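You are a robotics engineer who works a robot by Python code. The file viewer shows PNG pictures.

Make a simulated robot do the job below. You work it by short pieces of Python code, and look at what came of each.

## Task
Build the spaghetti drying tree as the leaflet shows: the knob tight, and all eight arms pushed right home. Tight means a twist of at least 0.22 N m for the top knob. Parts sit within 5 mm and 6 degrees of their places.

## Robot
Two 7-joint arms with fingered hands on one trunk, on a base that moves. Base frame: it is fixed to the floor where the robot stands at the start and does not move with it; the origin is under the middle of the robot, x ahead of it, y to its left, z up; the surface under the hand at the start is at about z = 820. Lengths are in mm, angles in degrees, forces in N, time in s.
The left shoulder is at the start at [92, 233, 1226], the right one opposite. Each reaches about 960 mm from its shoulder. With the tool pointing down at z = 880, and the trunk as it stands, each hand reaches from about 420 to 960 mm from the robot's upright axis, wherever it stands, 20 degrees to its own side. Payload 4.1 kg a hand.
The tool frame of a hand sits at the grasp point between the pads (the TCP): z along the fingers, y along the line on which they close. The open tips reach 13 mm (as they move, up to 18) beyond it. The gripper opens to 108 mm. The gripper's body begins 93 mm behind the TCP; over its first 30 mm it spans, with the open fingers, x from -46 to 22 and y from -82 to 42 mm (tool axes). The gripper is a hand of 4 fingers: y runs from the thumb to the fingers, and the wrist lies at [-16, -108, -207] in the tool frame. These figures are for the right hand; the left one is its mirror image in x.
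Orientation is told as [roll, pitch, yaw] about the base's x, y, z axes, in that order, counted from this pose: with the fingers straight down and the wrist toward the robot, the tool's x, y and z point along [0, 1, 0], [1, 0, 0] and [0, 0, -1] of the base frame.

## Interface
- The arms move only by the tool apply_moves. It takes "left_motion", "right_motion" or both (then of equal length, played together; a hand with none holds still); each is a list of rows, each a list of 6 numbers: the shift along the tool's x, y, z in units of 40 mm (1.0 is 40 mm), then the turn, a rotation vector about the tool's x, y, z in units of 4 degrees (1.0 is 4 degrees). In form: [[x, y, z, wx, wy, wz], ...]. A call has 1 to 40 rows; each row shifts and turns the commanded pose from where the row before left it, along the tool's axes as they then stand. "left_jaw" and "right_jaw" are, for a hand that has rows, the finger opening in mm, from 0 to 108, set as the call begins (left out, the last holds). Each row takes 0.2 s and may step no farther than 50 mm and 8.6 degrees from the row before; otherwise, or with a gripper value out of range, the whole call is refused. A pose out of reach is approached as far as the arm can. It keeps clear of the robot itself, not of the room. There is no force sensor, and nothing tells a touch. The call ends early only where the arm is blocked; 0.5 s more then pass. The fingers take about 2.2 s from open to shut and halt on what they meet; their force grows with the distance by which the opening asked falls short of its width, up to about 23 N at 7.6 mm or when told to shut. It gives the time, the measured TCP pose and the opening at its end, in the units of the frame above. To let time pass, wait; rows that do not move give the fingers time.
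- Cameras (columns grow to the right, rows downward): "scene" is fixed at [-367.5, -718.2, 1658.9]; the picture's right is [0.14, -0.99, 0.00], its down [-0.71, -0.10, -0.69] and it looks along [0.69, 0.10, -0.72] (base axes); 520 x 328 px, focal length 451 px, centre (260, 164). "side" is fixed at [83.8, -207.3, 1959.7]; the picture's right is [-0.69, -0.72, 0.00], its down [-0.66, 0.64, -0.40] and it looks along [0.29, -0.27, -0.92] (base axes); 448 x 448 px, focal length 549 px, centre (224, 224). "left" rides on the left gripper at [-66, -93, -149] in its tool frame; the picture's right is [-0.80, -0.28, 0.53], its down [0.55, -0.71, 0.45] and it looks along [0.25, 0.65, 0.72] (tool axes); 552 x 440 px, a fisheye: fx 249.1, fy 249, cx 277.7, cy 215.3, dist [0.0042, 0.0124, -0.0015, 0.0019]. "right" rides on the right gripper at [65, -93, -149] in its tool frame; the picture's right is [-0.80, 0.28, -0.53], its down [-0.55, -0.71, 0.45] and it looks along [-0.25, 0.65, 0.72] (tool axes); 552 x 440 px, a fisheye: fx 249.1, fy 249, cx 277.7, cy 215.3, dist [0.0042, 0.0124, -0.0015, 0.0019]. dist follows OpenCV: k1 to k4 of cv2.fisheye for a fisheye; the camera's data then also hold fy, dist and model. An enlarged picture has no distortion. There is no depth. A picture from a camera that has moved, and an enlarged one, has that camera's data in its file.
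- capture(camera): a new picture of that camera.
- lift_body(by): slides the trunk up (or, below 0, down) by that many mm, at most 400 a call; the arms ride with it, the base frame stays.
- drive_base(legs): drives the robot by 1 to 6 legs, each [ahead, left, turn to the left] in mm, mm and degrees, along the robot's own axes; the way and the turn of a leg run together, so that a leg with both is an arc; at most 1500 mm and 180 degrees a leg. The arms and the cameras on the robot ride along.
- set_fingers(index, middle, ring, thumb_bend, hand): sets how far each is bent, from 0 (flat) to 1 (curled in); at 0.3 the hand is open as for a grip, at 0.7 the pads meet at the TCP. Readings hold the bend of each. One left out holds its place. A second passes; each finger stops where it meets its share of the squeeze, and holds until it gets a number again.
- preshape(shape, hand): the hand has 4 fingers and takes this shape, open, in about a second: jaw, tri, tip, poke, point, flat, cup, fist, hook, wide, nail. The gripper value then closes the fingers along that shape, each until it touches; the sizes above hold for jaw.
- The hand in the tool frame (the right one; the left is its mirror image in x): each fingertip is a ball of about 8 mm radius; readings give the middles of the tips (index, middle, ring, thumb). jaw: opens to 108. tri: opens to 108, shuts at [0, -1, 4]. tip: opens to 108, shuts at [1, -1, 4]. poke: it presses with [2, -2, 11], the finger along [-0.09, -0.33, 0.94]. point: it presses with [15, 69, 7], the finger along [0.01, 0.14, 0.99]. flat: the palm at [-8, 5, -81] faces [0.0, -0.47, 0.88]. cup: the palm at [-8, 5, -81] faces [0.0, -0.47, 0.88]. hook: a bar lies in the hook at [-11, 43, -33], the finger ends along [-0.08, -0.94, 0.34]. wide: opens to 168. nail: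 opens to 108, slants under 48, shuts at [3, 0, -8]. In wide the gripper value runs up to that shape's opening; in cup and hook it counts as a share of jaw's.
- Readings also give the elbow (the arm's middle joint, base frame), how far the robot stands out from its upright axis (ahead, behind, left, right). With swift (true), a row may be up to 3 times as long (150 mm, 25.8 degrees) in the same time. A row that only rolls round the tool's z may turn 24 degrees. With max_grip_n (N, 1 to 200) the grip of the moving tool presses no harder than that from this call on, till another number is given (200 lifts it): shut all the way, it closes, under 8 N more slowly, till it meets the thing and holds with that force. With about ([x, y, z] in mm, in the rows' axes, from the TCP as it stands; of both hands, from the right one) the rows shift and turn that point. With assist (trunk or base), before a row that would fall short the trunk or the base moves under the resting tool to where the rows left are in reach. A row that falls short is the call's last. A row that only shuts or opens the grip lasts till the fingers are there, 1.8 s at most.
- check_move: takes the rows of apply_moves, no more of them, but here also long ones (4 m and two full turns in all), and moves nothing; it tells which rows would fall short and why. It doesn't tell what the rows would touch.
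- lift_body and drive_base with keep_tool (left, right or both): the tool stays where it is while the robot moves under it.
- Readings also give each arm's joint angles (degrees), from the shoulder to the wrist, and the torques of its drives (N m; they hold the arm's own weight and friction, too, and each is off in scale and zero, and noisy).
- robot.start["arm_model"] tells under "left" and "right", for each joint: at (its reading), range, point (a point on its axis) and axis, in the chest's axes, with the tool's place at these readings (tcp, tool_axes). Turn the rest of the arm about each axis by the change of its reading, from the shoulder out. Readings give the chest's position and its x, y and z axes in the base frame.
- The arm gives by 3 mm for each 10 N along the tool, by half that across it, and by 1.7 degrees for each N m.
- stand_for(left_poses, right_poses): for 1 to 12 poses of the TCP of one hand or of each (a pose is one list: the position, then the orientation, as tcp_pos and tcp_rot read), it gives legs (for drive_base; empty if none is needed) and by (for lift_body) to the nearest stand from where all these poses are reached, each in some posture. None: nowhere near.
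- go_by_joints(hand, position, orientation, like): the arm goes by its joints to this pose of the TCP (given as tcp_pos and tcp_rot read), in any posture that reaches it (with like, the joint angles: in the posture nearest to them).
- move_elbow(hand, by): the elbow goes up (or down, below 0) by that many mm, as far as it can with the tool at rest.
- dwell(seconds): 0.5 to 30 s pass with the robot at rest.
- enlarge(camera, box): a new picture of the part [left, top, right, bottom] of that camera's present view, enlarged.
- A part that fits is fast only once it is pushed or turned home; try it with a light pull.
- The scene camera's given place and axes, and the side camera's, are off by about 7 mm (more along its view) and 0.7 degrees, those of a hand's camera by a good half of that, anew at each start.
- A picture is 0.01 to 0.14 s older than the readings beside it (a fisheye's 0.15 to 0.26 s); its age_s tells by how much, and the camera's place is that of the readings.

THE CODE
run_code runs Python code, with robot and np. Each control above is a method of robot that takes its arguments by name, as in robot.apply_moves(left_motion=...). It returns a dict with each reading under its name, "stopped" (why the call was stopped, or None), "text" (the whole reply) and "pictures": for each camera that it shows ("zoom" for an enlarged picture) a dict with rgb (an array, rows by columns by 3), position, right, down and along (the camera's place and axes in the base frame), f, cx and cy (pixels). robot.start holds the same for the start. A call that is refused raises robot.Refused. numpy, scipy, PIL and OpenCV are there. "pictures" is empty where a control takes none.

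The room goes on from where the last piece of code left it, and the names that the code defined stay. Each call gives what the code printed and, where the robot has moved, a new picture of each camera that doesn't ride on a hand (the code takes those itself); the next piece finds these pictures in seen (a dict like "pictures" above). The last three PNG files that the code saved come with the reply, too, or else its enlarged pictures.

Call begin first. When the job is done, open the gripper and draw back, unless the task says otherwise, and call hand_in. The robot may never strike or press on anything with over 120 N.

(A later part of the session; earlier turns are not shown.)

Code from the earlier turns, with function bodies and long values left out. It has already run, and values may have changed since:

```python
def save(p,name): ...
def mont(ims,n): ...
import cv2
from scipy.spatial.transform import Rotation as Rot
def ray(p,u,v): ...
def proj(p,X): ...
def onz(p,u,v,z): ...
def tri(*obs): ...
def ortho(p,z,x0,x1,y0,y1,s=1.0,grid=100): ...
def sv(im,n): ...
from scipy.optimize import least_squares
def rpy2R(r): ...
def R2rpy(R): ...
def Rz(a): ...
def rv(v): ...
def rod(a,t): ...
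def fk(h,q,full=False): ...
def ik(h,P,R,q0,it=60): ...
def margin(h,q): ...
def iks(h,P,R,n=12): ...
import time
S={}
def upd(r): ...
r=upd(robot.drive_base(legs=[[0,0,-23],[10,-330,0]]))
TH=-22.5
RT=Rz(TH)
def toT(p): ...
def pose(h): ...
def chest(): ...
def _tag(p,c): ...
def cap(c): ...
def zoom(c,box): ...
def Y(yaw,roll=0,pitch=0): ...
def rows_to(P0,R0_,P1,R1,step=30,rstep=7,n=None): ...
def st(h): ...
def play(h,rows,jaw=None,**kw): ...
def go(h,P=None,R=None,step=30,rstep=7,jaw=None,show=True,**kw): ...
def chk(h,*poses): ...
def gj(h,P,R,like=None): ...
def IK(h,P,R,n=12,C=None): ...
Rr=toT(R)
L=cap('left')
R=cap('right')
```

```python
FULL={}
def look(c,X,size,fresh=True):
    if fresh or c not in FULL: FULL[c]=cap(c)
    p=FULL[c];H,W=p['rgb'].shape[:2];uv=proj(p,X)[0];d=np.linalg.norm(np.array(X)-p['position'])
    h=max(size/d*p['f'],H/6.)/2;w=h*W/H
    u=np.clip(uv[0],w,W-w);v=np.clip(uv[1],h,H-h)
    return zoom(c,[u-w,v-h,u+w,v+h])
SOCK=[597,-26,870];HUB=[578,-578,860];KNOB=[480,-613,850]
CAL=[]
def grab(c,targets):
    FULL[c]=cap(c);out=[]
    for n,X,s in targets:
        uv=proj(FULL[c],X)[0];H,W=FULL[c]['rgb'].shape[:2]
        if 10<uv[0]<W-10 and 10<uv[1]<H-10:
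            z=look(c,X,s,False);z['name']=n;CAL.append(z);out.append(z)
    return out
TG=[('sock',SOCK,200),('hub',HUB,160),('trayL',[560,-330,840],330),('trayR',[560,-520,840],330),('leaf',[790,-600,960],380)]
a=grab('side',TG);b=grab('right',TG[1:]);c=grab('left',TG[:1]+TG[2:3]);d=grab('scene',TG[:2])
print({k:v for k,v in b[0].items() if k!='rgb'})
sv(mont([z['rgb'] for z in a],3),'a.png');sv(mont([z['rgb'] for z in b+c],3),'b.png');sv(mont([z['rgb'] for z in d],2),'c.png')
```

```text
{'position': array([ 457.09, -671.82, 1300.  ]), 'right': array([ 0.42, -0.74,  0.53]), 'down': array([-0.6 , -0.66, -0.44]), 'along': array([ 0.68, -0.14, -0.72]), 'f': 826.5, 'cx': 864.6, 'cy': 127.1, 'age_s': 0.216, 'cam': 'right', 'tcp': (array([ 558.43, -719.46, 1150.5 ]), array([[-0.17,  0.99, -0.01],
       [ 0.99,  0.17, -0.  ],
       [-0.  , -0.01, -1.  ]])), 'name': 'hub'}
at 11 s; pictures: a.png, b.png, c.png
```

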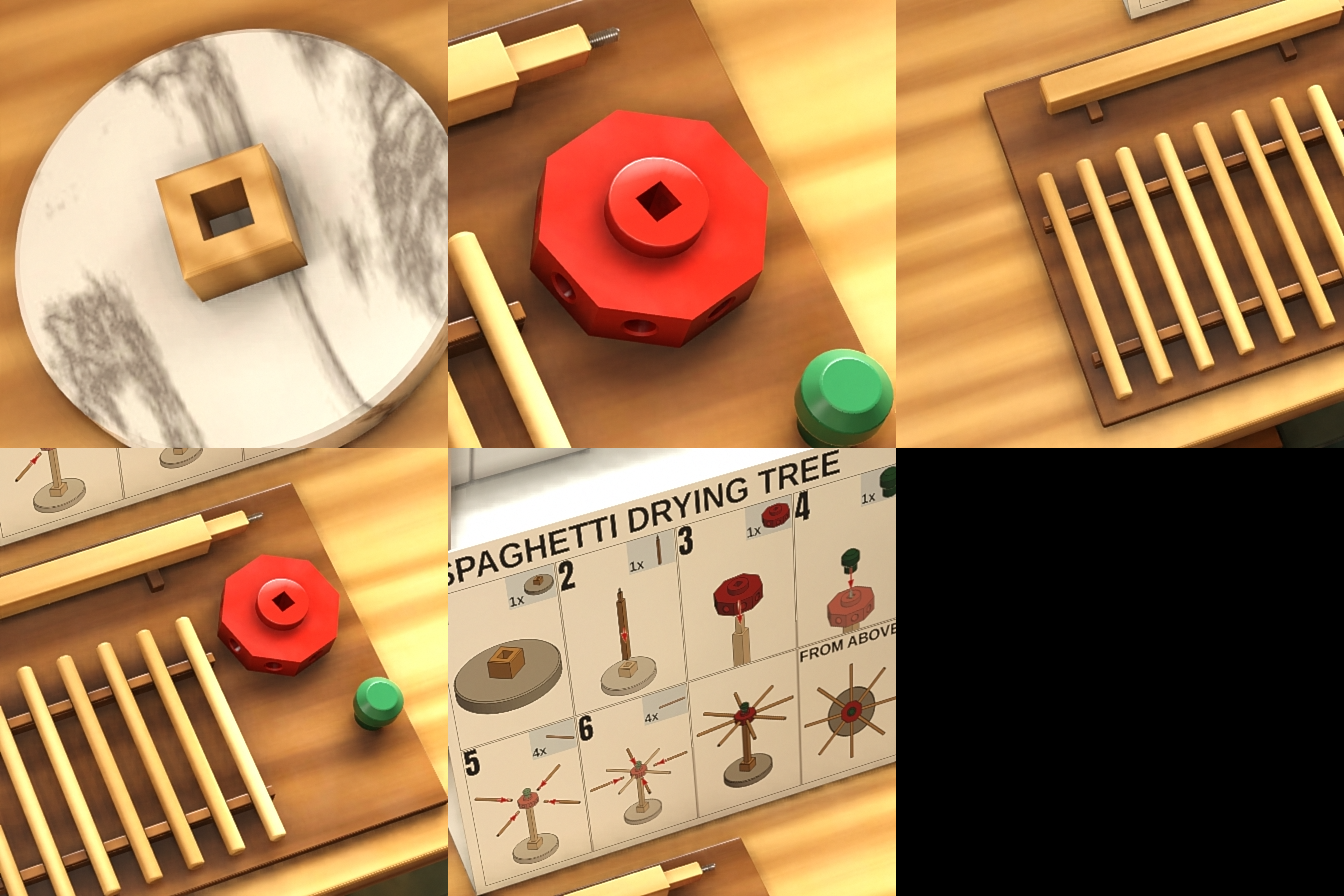

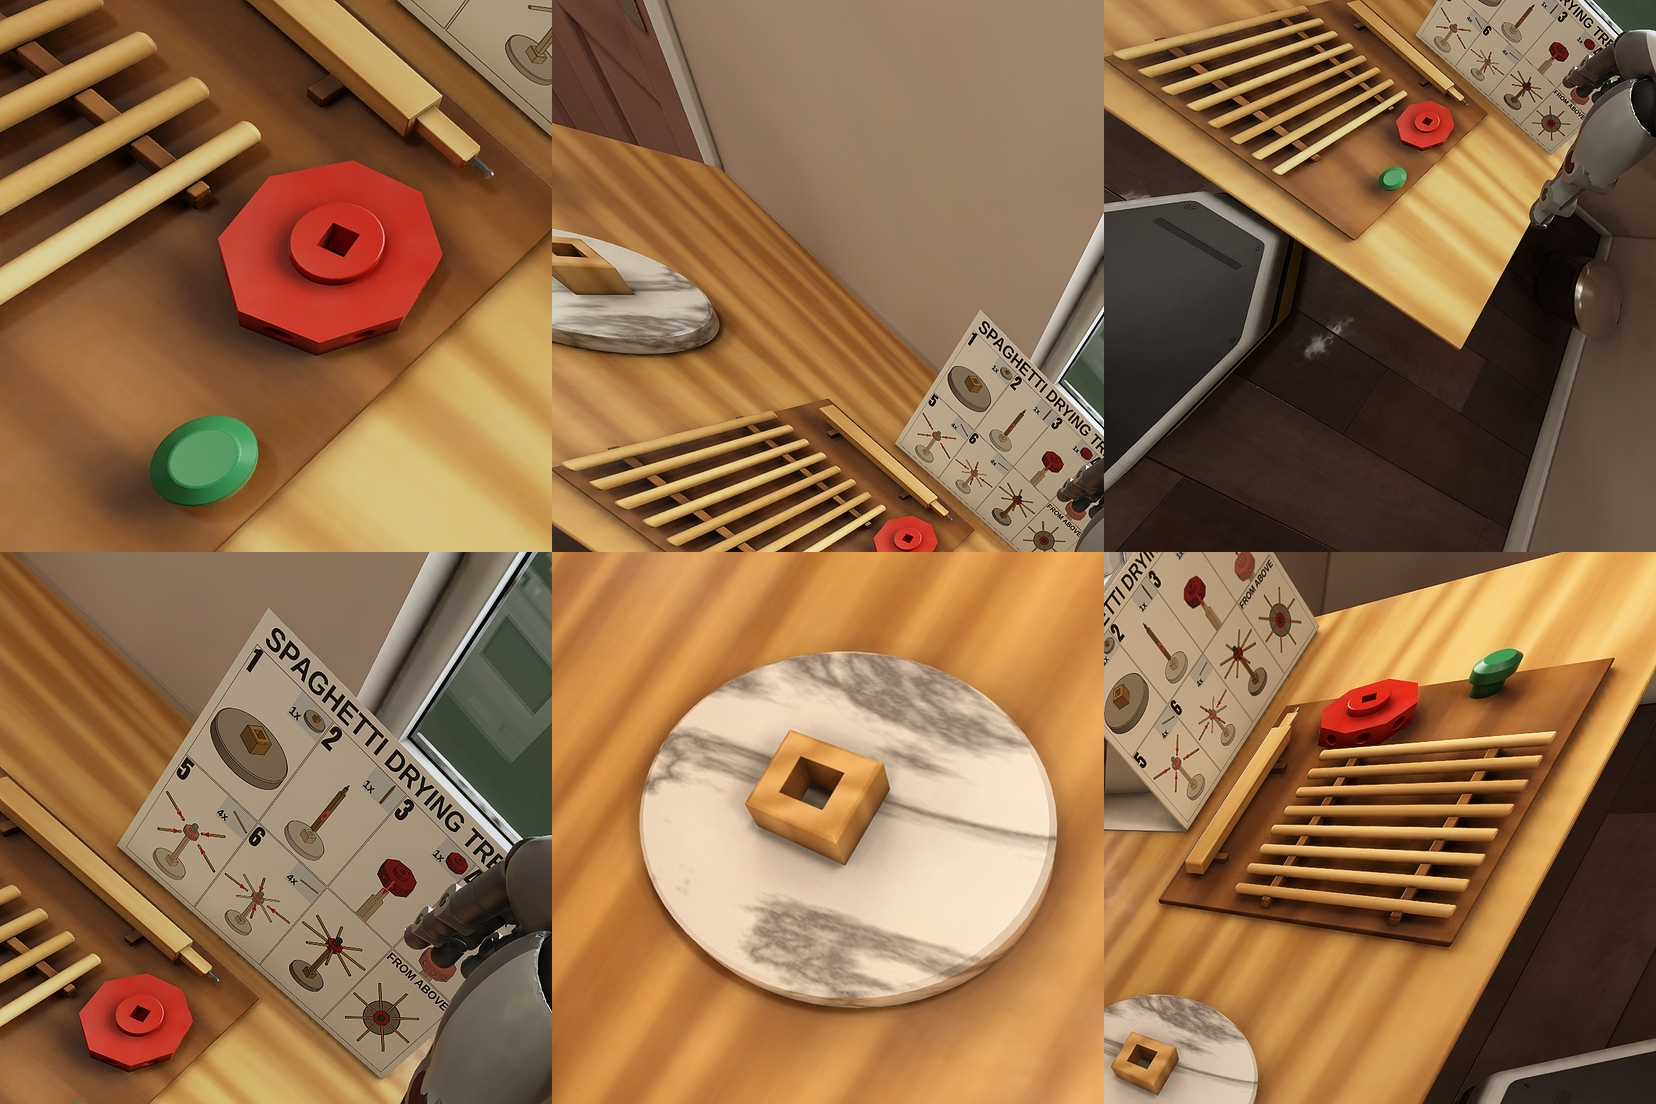

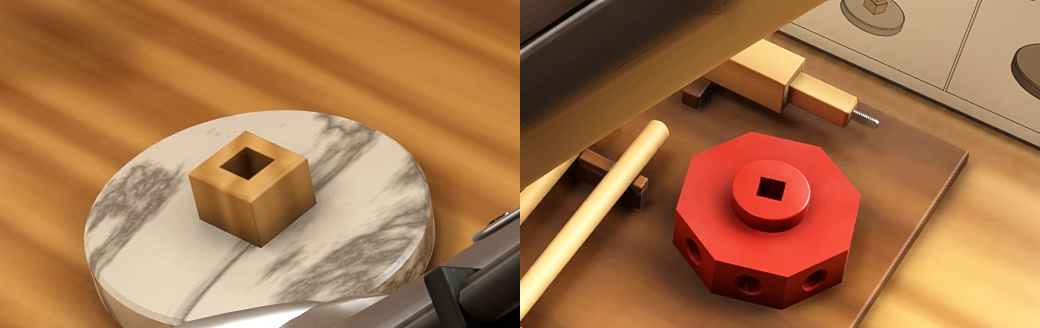

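```python
def at(X,R,t): return np.array(X,float)-R@np.array(t,float)
views=[]
def visit(h,X,R,t,targets,**kw):
    P=at(X,R,t);tx=chk(h,(P,R))
    if not tx.startswith('every'): print('skip',P,tx[:300]);return []
    go(h,P,R,step=40,**kw);upd(robot.dwell(seconds=0.6))
    return grab(h,targets)
tH=[('hub',HUB,120)];tS=[('sock',SOCK,110)]
views+=visit('right',HUB,Y(0),[110,30,150],tH)
views+=visit('right',HUB,Y(-40),[110,60,150],tH)
views+=visit('right',HUB,Y(70),[100,20,150],tH)
views+=visit('right',HUB,Y(40),[150,100,170],tH)
views+=visit('right',HUB,Y(110),[70,60,190],tH)
sv(mont([z['rgb'] for z in views],3),'a.png')
```

```text
right P [ 550.9 -687.3 1009.4] rpy [ 0.3 -0.5  0.3] w 107.8 q [-63. 141.  19. 122.   3. -26. 131.] elb [ 269. -845. 1478.]
skip [ 461.33 -623.7  1010.  ] right hand would fall short: row 4 (row 4: joint 1, 2 at its end (1 is at the shoulder); short by 28.0 mm and 10.0 degrees; another posture of the arm reaches the last pose; with assist the robot looks for a place from which the rows are in reach)
right fingertips at the last pose, as now bent (base
skip [ 665.13 -631.   1010.  ] right hand would fall short: row 2, 3, 4, 5, 6 (row 2: joint 1, 7 at its end (1 is at the shoulder); short by 9.0 mm and 5.0 degrees; another posture of the arm reaches the last pose; with assist the robot looks for a place from which the rows are in reach)
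right fingertips at the last pose, as now 
skip [ 597.81 -757.19 1030.  ] right hand would fall short: row 2, 3, 4 (row 2: joint 1 at its end (1 is at the shoulder); short by 8.0 mm and 4.0 degrees; another posture of the arm reaches the last pose; with assist the robot looks for a place from which the rows are in reach)
right fingertips at the last pose, as now bent (bas
skip [ 664.3  -610.44 1050.  ] right hand would fall short: row 3, 4, 5, 6, 7, 8, 9, 10 (row 3: joint 1 at its end (1 is at the shoulder); short by 15.0 mm and 11.0 degrees; another posture of the arm reaches the last pose; with assist the robot looks for a place from which the rows are in reach)
right fingertips at the last pose
at 13 s; pictures: scene, side, a.png
```

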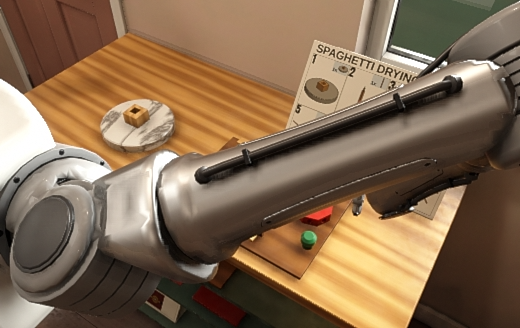

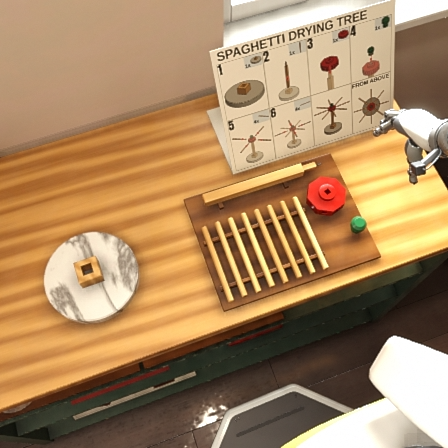

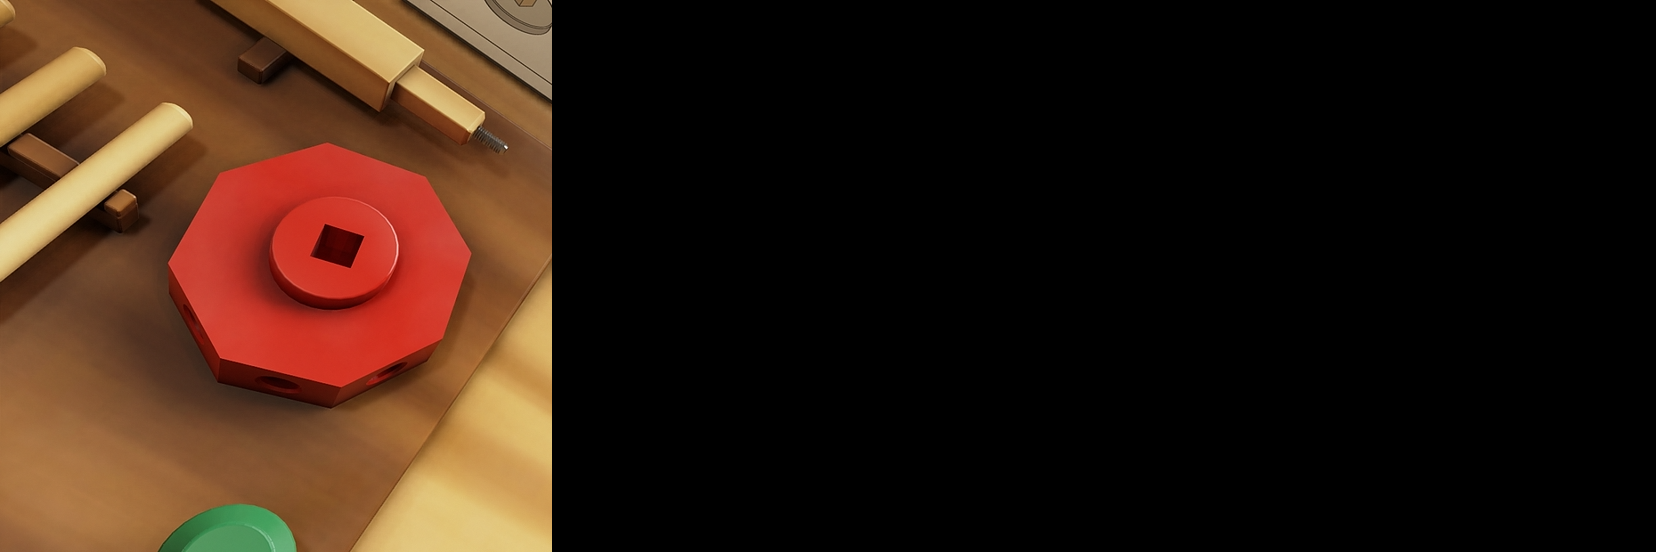

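```python
go('right',[540,-700,1200],Y(10),step=40)
for q,e in IK('right',[560,-650,1200],Y(40),20): print(q.round(),e.round())
```

```text
right P [ 538.3 -699.  1201.3] rpy [-0.1  0.2  9.8] w 107.8 q [-12. 147.  -8. 133.  70.  -8.  70.] elb [ 158. -782. 1610.]
[ 34.  59.   2. 127.  81. -97.  12.] [ 276. -873. 1175.]
[-36. 131.  35. 121. 120. -29.  -2.] [ 191. -853. 1530.]
[-35. 132.  34. 121. 121. -28.  -3.] [ 191. -849. 1534.]
[-35. 132.  33. 121. 122. -28.  -3.] [ 191. -848. 1536.]
[120.  -4. 123. 128. 103. 101.  44.] [ 426. -399. 1463.]
[ 101.   96. -104.  107.  -61.   43.  160.] [ 207. -906. 1451.]
[ 64.  93. -58. 105. -70.  54. 166.] [ 214. -920. 1391.]
[  36.   46.    9.  126.   75. -111.    9.] [ 312. -820. 1125.]
[  38.   45.   16.  104. -111.  112.  166.] [ 322. -815. 1131.]
[ 109.   -6.  105.  106.  -67. -112. -110.] [ 446. -402. 1402.]
[  36.   45.   10.  126.   75. -112.    9.] [ 316. -813. 1120.]
[ 141.   89. -145.  127.  107.  -28.    5.] [ 199. -870. 1532.]
[ 41.  81. -21. 104. -83.  71. 171.] [ 236. -920. 1298.]
[  36.   43.   11.  126.   74. -114.    8.] [ 320. -806. 1116.]
[  36.   43.   11.  126.   74. -114.    8.] [ 320. -806. 1116.]
[-65. 125.  59. 100. -51.  40. 153.] [ 198. -887. 1467.]
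at 16 s; pictures: scene, side
```

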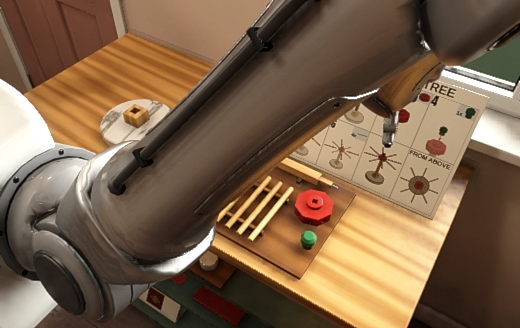

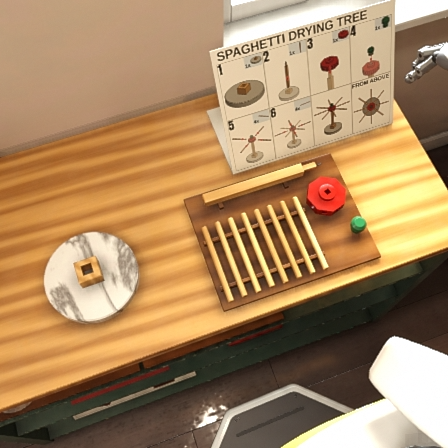

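```python
gj('right',[560,-650,1200],Y(40),like=[65,80,-55,125,90,-60,10])
views+=visit('right',HUB,Y(40),[150,100,170],tH)
views+=visit('right',HUB,Y(70),[100,20,150],tH)
views+=visit('right',HUB,Y(110),[70,60,190],tH)
views+=visit('right',HUB,Y(30,0,-25),[130,20,130],tH)
views+=visit('right',HUB,Y(-30),[110,20,170],tH)
sv(mont([z['rgb'] for z in views],3),'a.png')
```

```text
right P [ 560.7 -650.9 1200.1] rpy [-0.1  0.1 39.8] w 107.8 q [ 56.  94. -44. 128.  96. -56.  13.] elb [ 200. -926. 1380.]
right P [ 597.3 -755.1 1028.6] rpy [ 0.3  0.1 40.3] w 107.8 q [ 40.  89. -51. 112.  94. -40. -10.] elb [ 203. -935. 1321.]
right P [ 665.6 -632.  1012.1] rpy [-0.1  0.  70. ] w 107.8 q [ 53.  67. -52.  96. 103. -58. -38.] elb [ 324. -870. 1253.]
right P [ 664.1 -610.4 1050.8] rpy [ -0.3  -0.2 110.2] w 107.8 q [ 62.  56. -49.  79. 115. -89. -76.] elb [ 385. -813. 1264.]
right P [ 579.9 -728.7  969.6] rpy [ -0.1 -24.5  30. ] w 107.8 q [  1.  77. -27. 117.  49. -13.  18.] elb [ 112. -939. 1202.]
right P [ 504.9 -662.2 1030.1] rpy [  0.1  -0.1 -29.8] w 107.8 q [  16.   50.  -24.  142.   20. -113.   76.] elb [ 203. -842. 1067.]
at 34 s; pictures: scene, side, a.png
```

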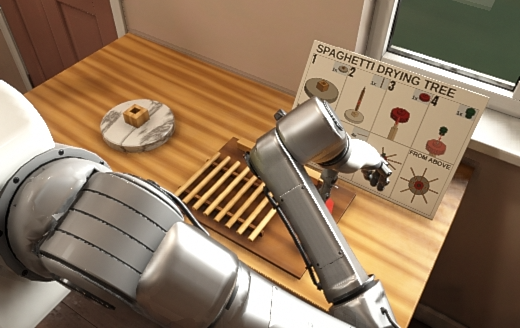

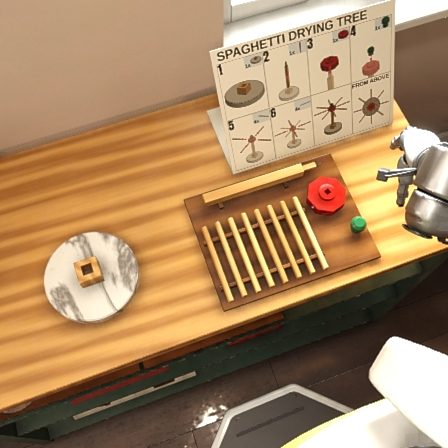

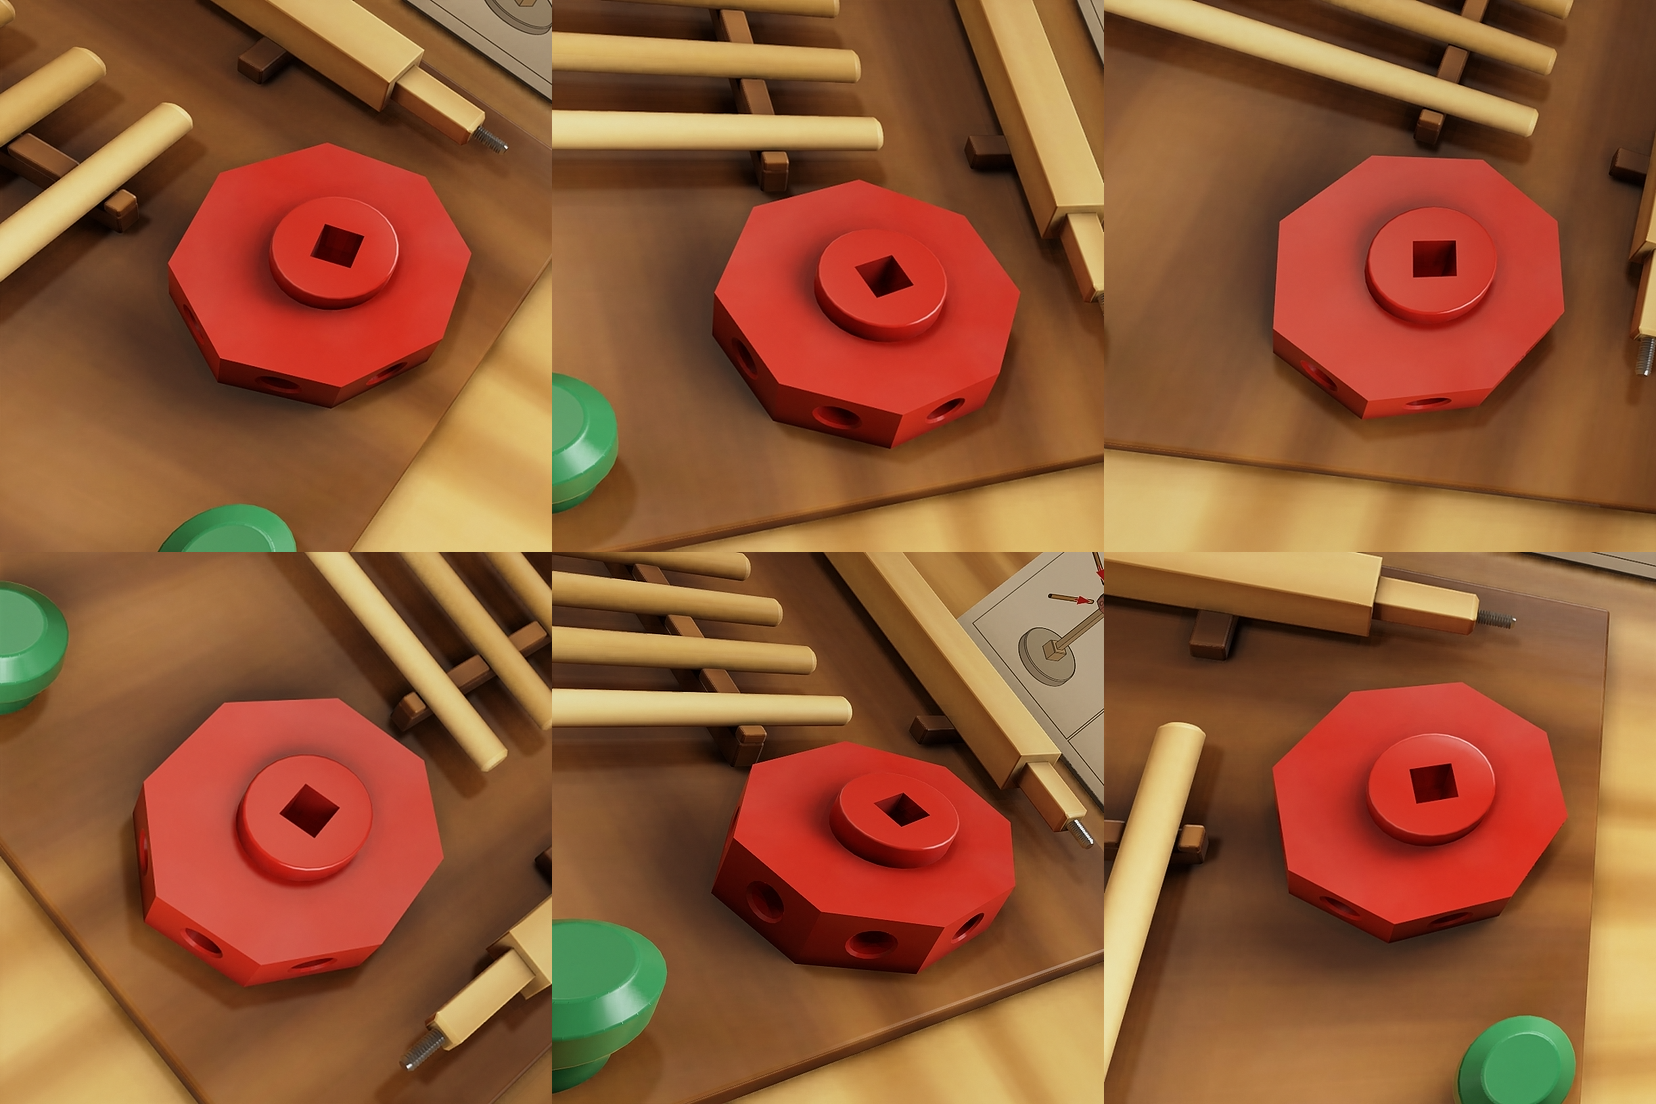

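```python
go('right',[600,-550,1080],Y(40),step=40)
go('left',[520,260,1200],Y(-40),step=40)
views=[]
views+=visit('right',SOCK,Y(40),[120,60,150],tS)
views+=visit('right',SOCK,Y(5),[110,40,160],tS)
views+=visit('right',SOCK,Y(85),[90,40,150],tS)
views+=visit('right',SOCK,Y(60,0,-25),[130,20,110],tS)
views+=visit('right',SOCK,Y(115),[70,80,190],tS)
sv(mont([z['rgb'] for z in views],3),'a.png')
```

```text
right P [ 598.8 -551.1 1082.2] rpy [-0.2 -0.4 40. ] w 107.8 q [ 35.  53. -24. 126.  62. -81.  18.] elb [ 296. -844. 1139.]
left P [ 519.8  259.6 1199.6] rpy [  0.4   0.  -39.6] w 107.4 q [ 49. 111. -50.  97. 134. -58. -44.] elb [ 107.  270. 1442.]
right P [ 628.8 -156.7 1018.9] rpy [ 0.3  0.2 39.8] w 107.8 q [ 59.   9. -57.  94.  34. -79.  42.] elb [ 431. -543. 1123.]
right P [ 568.  -139.9 1031.9] rpy [ 0.2 -0.2  5.2] w 107.8 q [  64.    3.  -67.   99.   24. -103.   85.] elb [ 433. -493. 1136.]
right P [ 684.4  -72.9 1018.4] rpy [ 0.   0.1 84.9] w 107.8 q [ 81.   0. -62.  52.  86. -58. -25.] elb [ 458. -440. 1240.]
right P [ 675.5 -147.8  963.4] rpy [  0.  -25.1  60.3] w 107.8 q [ 51.  16. -61.  87.  36. -34.  18.] elb [ 403. -599. 1080.]
skip [ 694.25  -68.92 1060.  ] right hand would fall short: row 5 (row 5: the arm is stretched; short by 26.0 mm and 12.0 degrees; no clear posture reaches the last pose from here; it does with the base 71.0 mm ahead and 71.0 to the left; it does with the tool turned by [1.0, -30.0, 0.0] degrees about the base axes; with assist t
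at 50 s; pictures: scene, side, a.png
```

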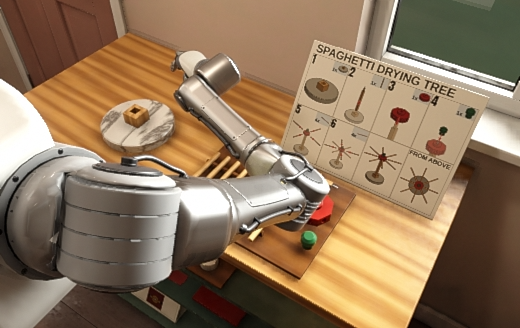

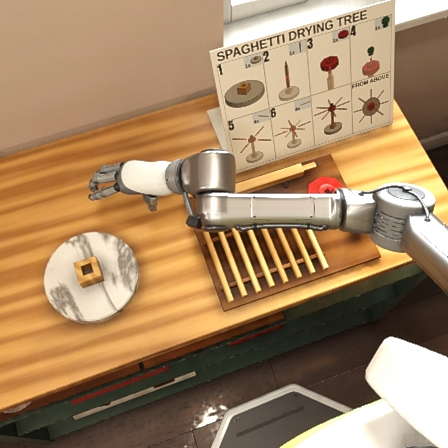

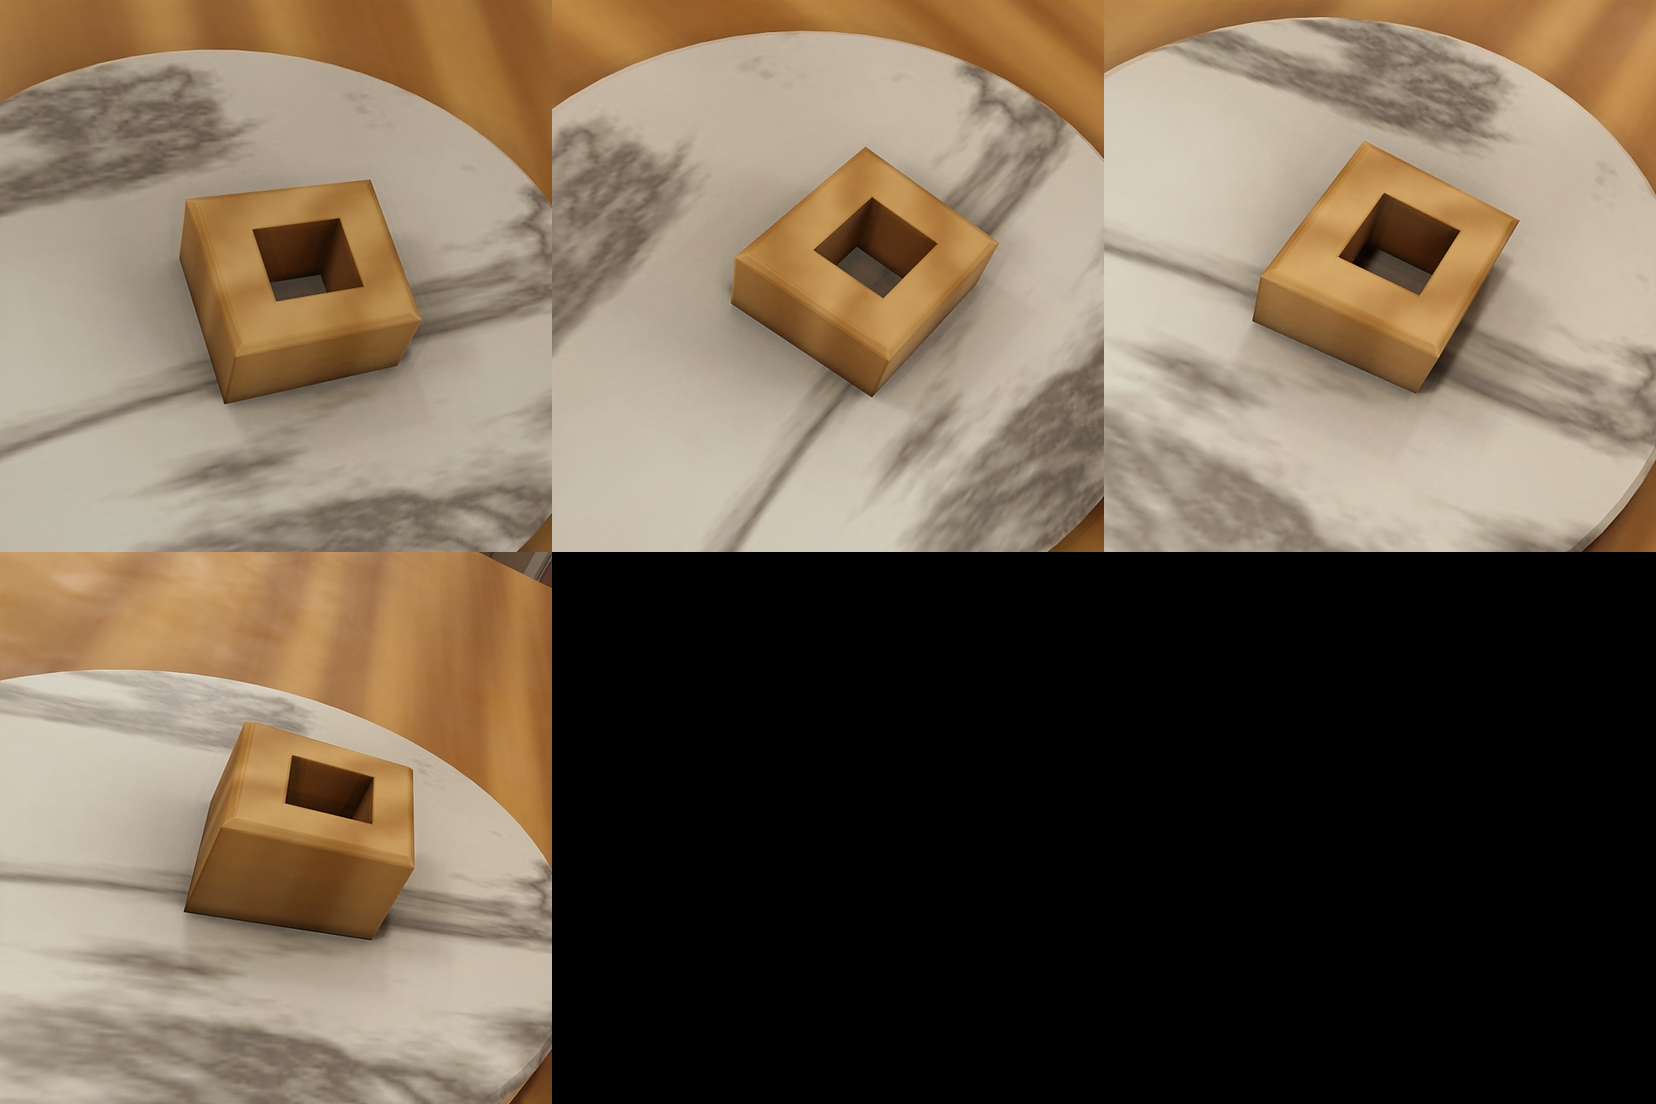

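```python
go('right',[620,-300,1120],Y(50),step=40)
go('right',[520,-760,1150],Y(45),step=40)
views=[]
views+=visit('left',SOCK,Y(-40),[-120,60,150],tS)
views+=visit('left',SOCK,Y(5),[-110,40,160],tS)
views+=visit('left',SOCK,Y(-85),[-90,40,150],tS)
views+=visit('left',SOCK,Y(-60,0,-25),[-130,20,110],tS)
views+=visit('left',SOCK,Y(-115),[-70,80,190],tS)
go('left',[600,0,1100],Y(-50),step=40)
views+=visit('left',HUB,Y(-40),[-200,160,200],tH)
views+=visit('left',HUB,Y(0),[-200,40,170],tH)
sv(mont([z['rgb'] for z in views],4),'a.png')
```

```text
right P [ 620.5 -297.4 1119.9] rpy [-0.  -0.3 49.7] w 107.9 q [ 65.  35. -52. 115.  58. -77.  35.] elb [ 444. -694. 1211.]
right P [ 521.5 -762.5 1149.6] rpy [ 0.4 -0.1 45. ] w 107.9 q [ 16. 104. -14. 120. 114. -48. -19.] elb [ 120. -937. 1396.]
left P [ 628.1  103.1 1020. ] rpy [  0.3   0.  -40. ] w 107.4 q [ 47.  85. -58. 106.  95. -40. -12.] elb [ 226.  270. 1316.]
left P [ 546.6   80.8 1031.1] rpy [-0.5  0.2  4.8] w 107.4 q [ 34.  93. -57. 132.  39. -52.  76.] elb [ 172.  285. 1332.]
left P [ 685.8   22.  1020.3] rpy [ -0.2   0.1 -84.8] w 107.4 q [ 60.  63. -55.  78. 116. -72. -65.] elb [ 355.  194. 1266.]
left P [675.5  96.1 961.3] rpy [  0.4 -25.  -60.1] w 107.4 q [ 38.  68. -40.  72. 138. -54. -79.] elb [ 269.  237. 1213.]
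left P [ 695.3   17.2 1060. ] rpy [   0.     0.  -115.2] w 107.4 q [ 68.  53. -53.  60. 116. -99. -92.] elb [ 405.  131. 1280.]
left P [ 599.6   -0.8 1101.4] rpy [ -0.1   0.3 -49.9] w 107.4 q [ 57.  86. -57. 119.  96. -48.  -5.] elb [ 242.  261. 1344.]
left P [ 584.1 -323.  1058.2] rpy [  0.2  -0.3 -40.3] w 107.4 q [ 65.  44. -68. 125.  46. -70.  55.] elb [ 424.   88. 1228.]
left P [ 537.2 -378.2 1032.3] rpy [-0.1  0.   0.4] w 107.4 q [  65.   25.  -74.  124.   32. -107.  101.] elb [ 450.  -28. 1176.]
at 78 s; pictures: scene, side
```

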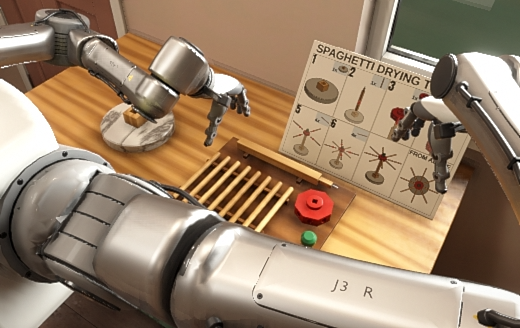

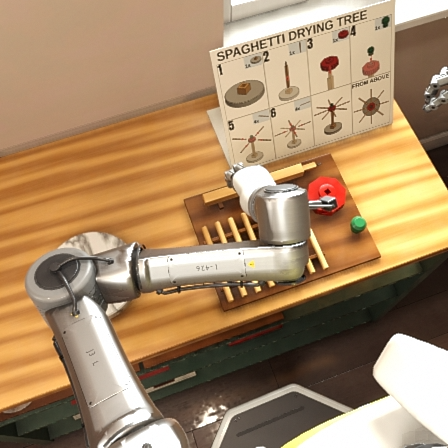

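```python
from scipy import ndimage as ndi
def pj(p,X): return proj(p,X)-0.5   # array index coordinates
def findquad(z,X,side):
    im=z['rgb'].astype(np.float32);c=pj(z,X)[0];s=np.linalg.norm(pj(z,np.array(X)+[0,side,0])[0]-c)
    s=max(s,np.linalg.norm(pj(z,np.array(X)+[side,0,0])[0]-c))
    Rc=cv2.GaussianBlur(im[...,0],(0,0),0.8)
    bg=cv2.morphologyEx(Rc,cv2.MORPH_CLOSE,cv2.getStructuringElement(cv2.MORPH_ELLIPSE,(int(s*1.3)|1,)*2))
    m=(Rc<0.76*bg).astype(np.uint8);n,lab,stt,cen=cv2.connectedComponentsWithStats(m)
    best=None
    for i in range(1,n):
        if 0.3*s*s<stt[i,4]<1.4*s*s:
            d=np.linalg.norm(cen[i]-c)
            if best is None or d<best[0]: best=(d,i)
    if best is None: return None
    cn=max(cv2.findContours((lab==best[1]).astype(np.uint8),0,1)[0],key=len);hull=cv2.convexHull(cn)
    for e in np.arange(1,20,.5):
        q=cv2.approxPolyDP(hull,e,True)[:,0].astype(float)
        if len(q)<=4:break
    if len(q)!=4: return None
    for it in range(2):
        Ls=[]
        for i in range(4):
            a,b=q[i],q[(i+1)%4];t=(b-a)/np.linalg.norm(b-a);nn=np.array([-t[1],t[0]])
            if nn@(a-q.mean(0))<0: nn=-nn
            pts=[]
            for f in np.linspace(.15,.85,20):
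                o=np.arange(-4,4.01,.25);P=a+f*(b-a)+o[:,None]*nn
                g=np.gradient(ndi.map_coordinates(Rc,[P[:,1],P[:,0]],order=3,prefilter=False));k=g.argmax();w=np.clip(g-0.5*g[k],0,None)
                pts.append(a+f*(b-a)+(w@o/w.sum())*nn)
            vx,vy,x0,y0=cv2.fitLine(np.float32(pts),cv2.DIST_HUBER,0,.01,.01).ravel();Ls.append(np.array([-vy,vx,vy*x0-vx*y0]))
        q=np.array([(lambda h:h[:2]/h[2])(np.cross(Ls[i-1],Ls[i])) for i in range(4)])
    return q
DS=[z for z in CAL if z['name'] in('sock','hub')];ims=[]
for z in DS:
    z['q']=findquad(z,[596,-26,882] if z['name']=='sock' else [578,-578,868],24 if z['name']=='sock' else 15)
    im=z['rgb'].copy()
    if z['q'] is not None:
        c=z['q'].mean(0);cv2.polylines(im,[np.int32(z['q']*16)],True,(0,255,255),1,cv2.LINE_AA,4)
    else: c=np.array(im.shape[1::-1])/2
    im=cv2.getRectSubPix(im,(200,200),tuple(map(float,c)));cv2.putText(im,z['cam']+str(len(ims)),(2,14),0,.5,(255,255,255));ims.append(im)
sv(mont(ims,6),'a.png')
```

```text
at 78 s; pictures: a.png
```

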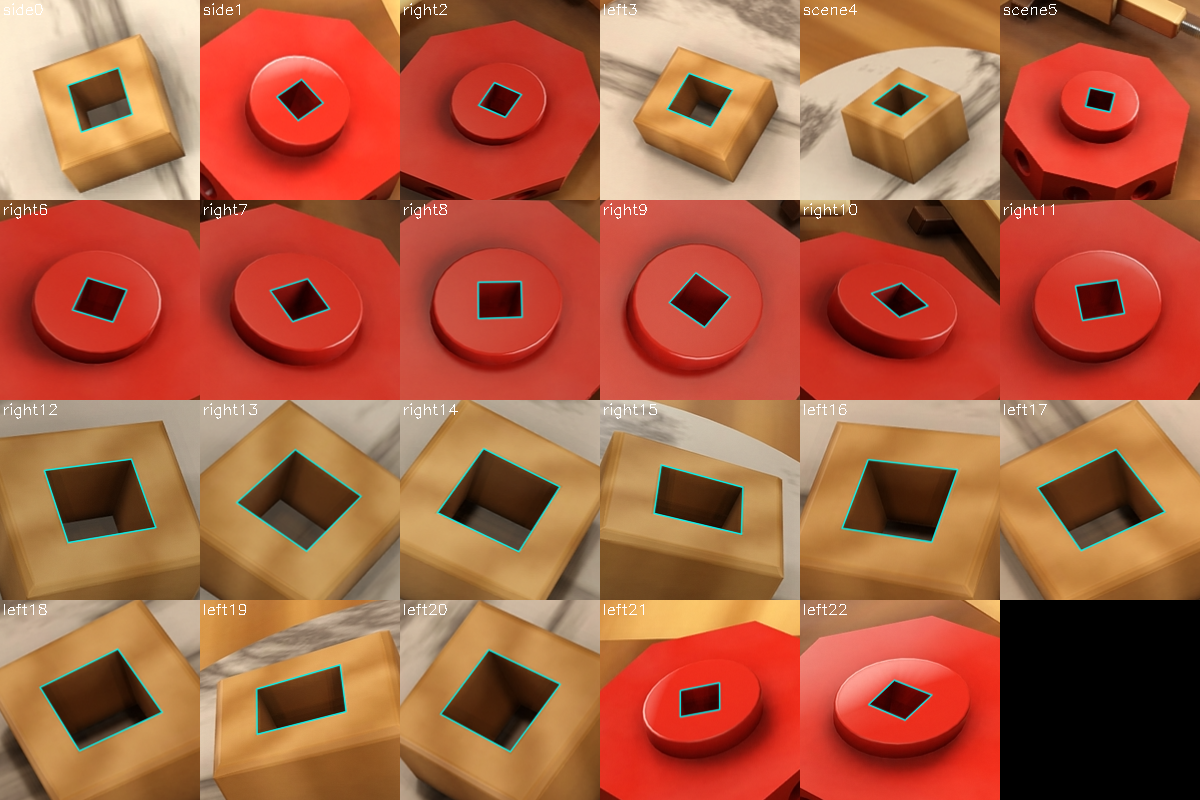

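```python
CAMS=['left','right','side','scene']
OFF={c:np.zeros(6) for c in CAMS}
def cor(p,o=None):
    o=OFF[p['cam']] if o is None else o
    M=np.stack([p['right'],p['down'],p['along']],1);q=dict(p)
    q['position']=p['position']+M@o[:3];M2=M@rv(o[3:])
    q['right'],q['down'],q['along']=M2.T;return q
def sq(c,yaw,s): return np.array(c)+(Rz(yaw)@np.array([[1,1,0],[-1,1,0],[-1,-1,0],[1,-1,0]]).T).T*s/2
ob0={'sock':np.array([596,-26,882,11,24.]),'hub':np.array([578,-578,868,-15,15.])}
for z in DS:
    o=ob0[z['name']];m=pj(z,sq(o[:3],o[3],o[4]));m-=m.mean(0);q=z['q']-z['q'].mean(0)
    z['qo']=z['q'][[np.linalg.norm(q-mm,axis=1).argmin() for mm in m]]
def res(x,verbose=False):
    r=[];ob={'sock':x[24:29],'hub':x[29:34]}
    for z in DS:
        i=CAMS.index(z['cam']);o=ob[z['name']];p=cor(z,x[6*i:6*i+6])
        e=(pj(p,sq(o[:3],o[3],o[4]))-z['qo']);sc_=((o[:3]-p['position'])@p['along'])/p['f'];m=e.mean(0)
        r+=list(m*sc_/0.5)+list(((e-m)/0.4).ravel())
        if verbose: print(z['cam'],z['name'],(m*sc_).round(2),np.abs(e-m).max().round(2))
    for i,c in enumerate(CAMS):
        s=(3,.3) if i<2 else (6,.6)
        r+=list(x[6*i:6*i+3]/s[0])+list(x[6*i+3:6*i+6]/s[1])
    return np.array(r)
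sol=least_squares(res,np.r_[np.zeros(24),ob0['sock'],ob0['hub']]);x=sol.x;res(x,True)
sdv=np.sqrt(np.diag(np.linalg.inv(sol.jac.T@sol.jac)))
print(x[:24].reshape(4,6),x[24:29],x[29:]);print(sdv[:24].reshape(4,6),sdv[24:])
for i,c in enumerate(CAMS): OFF[c]=x[6*i:6*i+6].copy()
```

```text
side sock [-0.06 -0.07] 0.22
side hub [0.06 0.07] 0.41
right hub [-0.58 -0.13] 0.5
left sock [-1.26  0.02] 0.32
scene sock [0.07 0.13] 0.3
scene hub [-0.07 -0.18] 0.71
right hub [-0.21 -0.49] 0.12
right hub [-0.26  0.88] 0.2
right hub [ 0.9  -0.98] 0.37
right hub [0.3  0.87] 0.24
right hub [-0.7  -0.33] 0.23
right hub [0.79 0.43] 0.14
right sock [-0.   -0.15] 0.16
right sock [-0.38  1.31] 0.36
right sock [ 1.02 -0.89] 0.3
right sock [-0.89 -0.7 ] 0.24
left sock [-0.01 -1.47] 0.2
left sock [1.26 0.85] 0.25
left sock [-0.34 -0.47] 0.35
left sock [-0.65  0.46] 0.37
left sock [0.62 0.84] 0.19
left hub [-0.46  0.07] 0.28
left hub [ 1.16 -0.29] 0.13
[[ -1.27   4.92   1.8   -0.16  -0.78   0.11]
 [  2.49  -1.25  -1.82  -0.32  -0.16  -0.39]
 [  1.03   1.51 -11.48   0.02   0.16   0.02]
 [  0.18  -3.58  -2.27   0.68   0.39  -1.23]] [593.74 -30.23 888.41  -0.4   22.53] [ 582.22 -580.67  867.57   15.1    12.49]
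[[0.89 0.86 0.82 0.11 0.11 0.12]
 [0.92 0.93 0.82 0.13 0.13 0.13]
 [4.99 5.2  1.72 0.25 0.23 0.09]
 [4.6  4.74 2.76 0.25 0.23 0.12]] [0.22 0.21 0.77 0.12 0.06 0.25 0.21 0.81 0.17 0.04]
at 78 s; pictures: none, as the robot has not moved
```

```python
def seg(a,b,n=12,m=.1):
    a=np.array(a,float);b=np.array(b,float);f=np.linspace(m,1-m,n)[:,None];return a+f*(b-a),np.tile((b-a)/np.linalg.norm(b-a),(n,1))
def circ(c,e1,e2,r,a0=0,a1=360,n=24):
    a=np.radians(np.linspace(a0,a1,n,endpoint=False)+(a1-a0)/n/2)[:,None]
    return np.array(c)+r*(np.cos(a)*e1+np.sin(a)*e2),-np.sin(a)*e1+np.cos(a)*e2
def unit(v): v=np.array(v,float);return v/np.linalg.norm(v)
def cylsil(a,b,r,C,n=12,m=.05):
    a=np.array(a,float);b=np.array(b,float);t=unit(b-a);w=C-a;w=w-(w@t)*t;d=np.linalg.norm(w);w/=d;s=np.cross(t,w);k=r/d
    return [seg(a+o,b+o,n,m) for o in (r*(k*w+np.sqrt(1-k*k)*s),r*(k*w-np.sqrt(1-k*k)*s))]
def cat(E): return np.vstack([e[0] for e in E]),np.vstack([e[1] for e in E])
def efit(model,x0,views,sig,wins=(10,6,3,2),shift=0.5,thr=4,verbose=True):
    # model(x,camera position,view,x_vis)->list of (points,tangents)
    x0=np.array(x0,float);x=x0.copy();sig=np.array(sig,float);V=[cor(v) for v in views];nv=len(V);sh=np.zeros((nv,2))
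    G=[cv2.GaussianBlur(v['rgb'].astype(np.float32),(0,0),.8) for v in V]
    for w in wins:
        D=[];xv=x.copy()
        for i,v in enumerate(V):
            P,T=cat(model(x,v['position'],v,xv));pp=((P.mean(0)-v['position'])@v['along'])/v['f']
            u=pj(v,P);t=pj(v,P+T*.1)-u;u=u+sh[i]/pp;t/=np.linalg.norm(t,axis=1)[:,None]+1e-12;n=np.stack([-t[:,1],t[:,0]],1)
            o=np.arange(-w-2,w+2.01,.5);prof=0
            for k in(-1.5,0,1.5):
                Q=u[:,None]+o[None,:,None]*n[:,None]+k*t[:,None]
                prof=prof+cv2.remap(G[i],Q[...,0].astype(np.float32),Q[...,1].astype(np.float32),cv2.INTER_CUBIC)/3
            g=np.linalg.norm(np.gradient(prof,.5,axis=1),axis=2);gw=g*np.exp(-.5*(o/(w*1.2))**2);gw[:,:3]=0;gw[:,-3:]=0;k=gw.argmax(1);ii=np.arange(len(k))
            k=np.clip(k,1,len(o)-2);a,b,c=g[ii,k-1],g[ii,k],g[ii,k+1];dd=np.clip(.5*(a-c)/(a-2*b+c-1e-9),-1,1)
            H,W=G[i].shape[:2];ok=(b>thr)&(b>=a)&(b>=c)&(u[:,0]>w+3)&(u[:,0]<W-w-4)&(u[:,1]>w+3)&(u[:,1]<H-w-4)
            D.append((u+(o[k]+dd*.5)[:,None]*n,n,ok,pp))
        def rs(y,split=False):
            out=[]
            for i,v in enumerate(V):
                m,n,ok,pp=D[i];P,T=cat(model(y[:len(x0)],v['position'],v,xv));s=y[len(x0)+2*i:len(x0)+2*i+2]
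                e=(((pj(v,P)+s/pp)-m)*n).sum(1)[ok]
                out.append(e if split else np.sign(e)*np.sqrt(np.log1p((e/max(.6,w/5))**2)))
            if split: return out
            return np.r_[np.concatenate(out),(y[:len(x0)]-x0)/sig,y[len(x0):]/shift]
        so=least_squares(rs,np.r_[x,sh.ravel()],x_scale=np.r_[np.minimum(sig,1),np.full(2*nv,min(shift,1))],max_nfev=12);x=so.x[:len(x0)];sh=so.x[len(x0):].reshape(nv,2)
    E=rs(so.x,True)
    efit.sd=np.sqrt(np.diag(np.linalg.inv(so.jac.T@so.jac)))[:len(x0)]
    efit.q=[(int((np.abs(e)<1).sum()),len(D[i][2])) for i,e in enumerate(E)];efit.sh=sh
    if verbose: print('fit',x.round(2),'sd',efit.sd.round(2),'inl',efit.q,'sh',sh.round(1).tolist())
    efit.ims=[overlay(v,model,x,sh[i]/D[i][3],False) for i,v in enumerate(V)]
    return x
def overlay(v,model,x,s=0,docor=True):
    if docor: v=cor(v)
    im=v['rgb'].copy();P,T=cat(model(np.array(x,float),v['position'],v,np.array(x,float)))
    for u in pj(v,P)+s:
        if np.all(np.abs(u)<3000): cv2.circle(im,tuple(np.int32(u*16)),14,(0,255,255),-1,cv2.LINE_AA,4)
    return im
def pad(im,n=552):
    o=np.zeros((n,n,3),np.uint8);h,w=min(n,im.shape[0]),min(n,im.shape[1]);o[:h,:w]=im[:h,:w];return o
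def show(ims,name='a.png',n=3):
    ims=[pad(i['rgb'] if isinstance(i,dict) else i) for i in ims];sv(mont(ims,min(n,len(ims))),name)
EX,EY,EZ=np.eye(3)
def hubgeo(c,R,C,cv,Rv,A,hb,H,zh,rh,sqh=12.5,holes=True,top=True,faces=range(8),boss=True):
    # c: middle of the octagon's top face
    E=[];W=lambda p:c+R@np.array(p,float);t=A*np.tan(np.pi/8)
    for k in faces:
        Q=Rz(45*k);vis=(Rv@Q[:,0])@unit(C-cv-Rv@Q[:,0]*A);up=Rv[:,2]@(C-cv)>0
        if top and (up or vis>.1): E.append(seg(W(Q@[A,-t,0]),W(Q@[A,t,0])))
        if vis>.15:
            E.append(seg(W(Q@[A,-t,-H]),W(Q@[A,t,-H])))
            if holes and vis>.3: E.append(circ(W(Q@[A,0,-zh]),R@Q[:,1],R[:,2],rh,n=16))
    if boss:
        s=sq([0,0,hb],0,sqh)
        for k in range(4): E.append(seg(W(s[k]),W(s[(k+1)%4]),6,.2))
    return E
def mhub(x,C,v,xv): return hubgeo(x[:3],Rz(x[3]),C,xv[:3],Rz(xv[3]),*x[4:9])
HV=[z for z in DS if z['name']=='hub' and z['cam']=='right'][1:]
xh=efit(mhub,[582.2,-580.7,857,15.1,45,10,28,14,8],HV,[2,2,3,1,5,5,8,5,3],wins=(14,10,6,3,2),shift=.8)
show(efit.ims)
```

```text
Traceback (most recent call last):
  File "code17", line 70, in <module>
    xh=efit(mhub,[582.2,-580.7,857,15.1,45,10,28,14,8],HV,[2,2,3,1,5,5,8,5,3],wins=(14,10,6,3,2),shift=.8)
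  File "code17", line 37, in efit
    so=least_squares(rs,np.r_[x,sh.ravel()],x_scale=np.r_[np.minimum(sig,1),np.full(2*nv,min(shift,1))],max_nfev=12);x=so.x[:len(x0)];sh=so.x[len(x0):].reshape(nv,2)
  File "code17", line 33, in rs
    e=(((pj(v,P)+s/pp)-m)*n).sum(1)[ok]
        ~~~~~~~~~~~~~~^~
ValueError: operands could not be broadcast together with shapes (188,2) (172,2)
at 78 s; pictures: none, as the robot has not moved
```

```python
def hubgeo(c,R,C,cv,Rv,A,hb,H,zh,rh,sqh=12.5,holes=True,top=True,faces=range(8),boss=True):
    E=[];W=lambda p:c+R@np.array(p,float);t=A*np.tan(np.pi/8)
    for k in faces:
        Q=Rz(45*k);vis=(Rv@Q[:,0])@unit(C-cv-Rv@Q[:,0]*45);up=Rv[:,2]@(C-cv)>0
        if top and (up or vis>.1): E.append(seg(W(Q@[A,-t,0]),W(Q@[A,t,0])))
        if vis>.15:
            E.append(seg(W(Q@[A,-t,-H]),W(Q@[A,t,-H])))
            if holes and vis>.3: E.append(circ(W(Q@[A,0,-zh]),R@Q[:,1],R[:,2],rh,n=16))
    if boss:
        s=sq([0,0,hb],0,sqh)
        for k in range(4): E.append(seg(W(s[k]),W(s[(k+1)%4]),6,.2))
    return E
t0=time.time()
xh=efit(mhub,[582.2,-580.7,857,15.1,45,10,28,14,8],HV,[2,2,3,1,5,5,8,5,3],wins=(14,10,6,3,2),shift=.8)
show(efit.ims);print(time.time()-t0)
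```

```text
fit [ 582.28 -581.16  860.12   15.16   41.86   10.02   25.87   16.33    9.82] sd [0.16 0.13 0.33 0.05 0.04 0.05 0.06 0.12 0.1 ] inl [(137, 144), (153, 172), (88, 144), (138, 144), (148, 188), (134, 144)] sh [[-0.6, 1.3], [-0.3, 0.1], [-1.5, 1.6], [-0.5, -0.3], [-0.5, 1.7], [-1.6, 0.6]]
21.266844749450684
at 78 s; pictures: a.png
```

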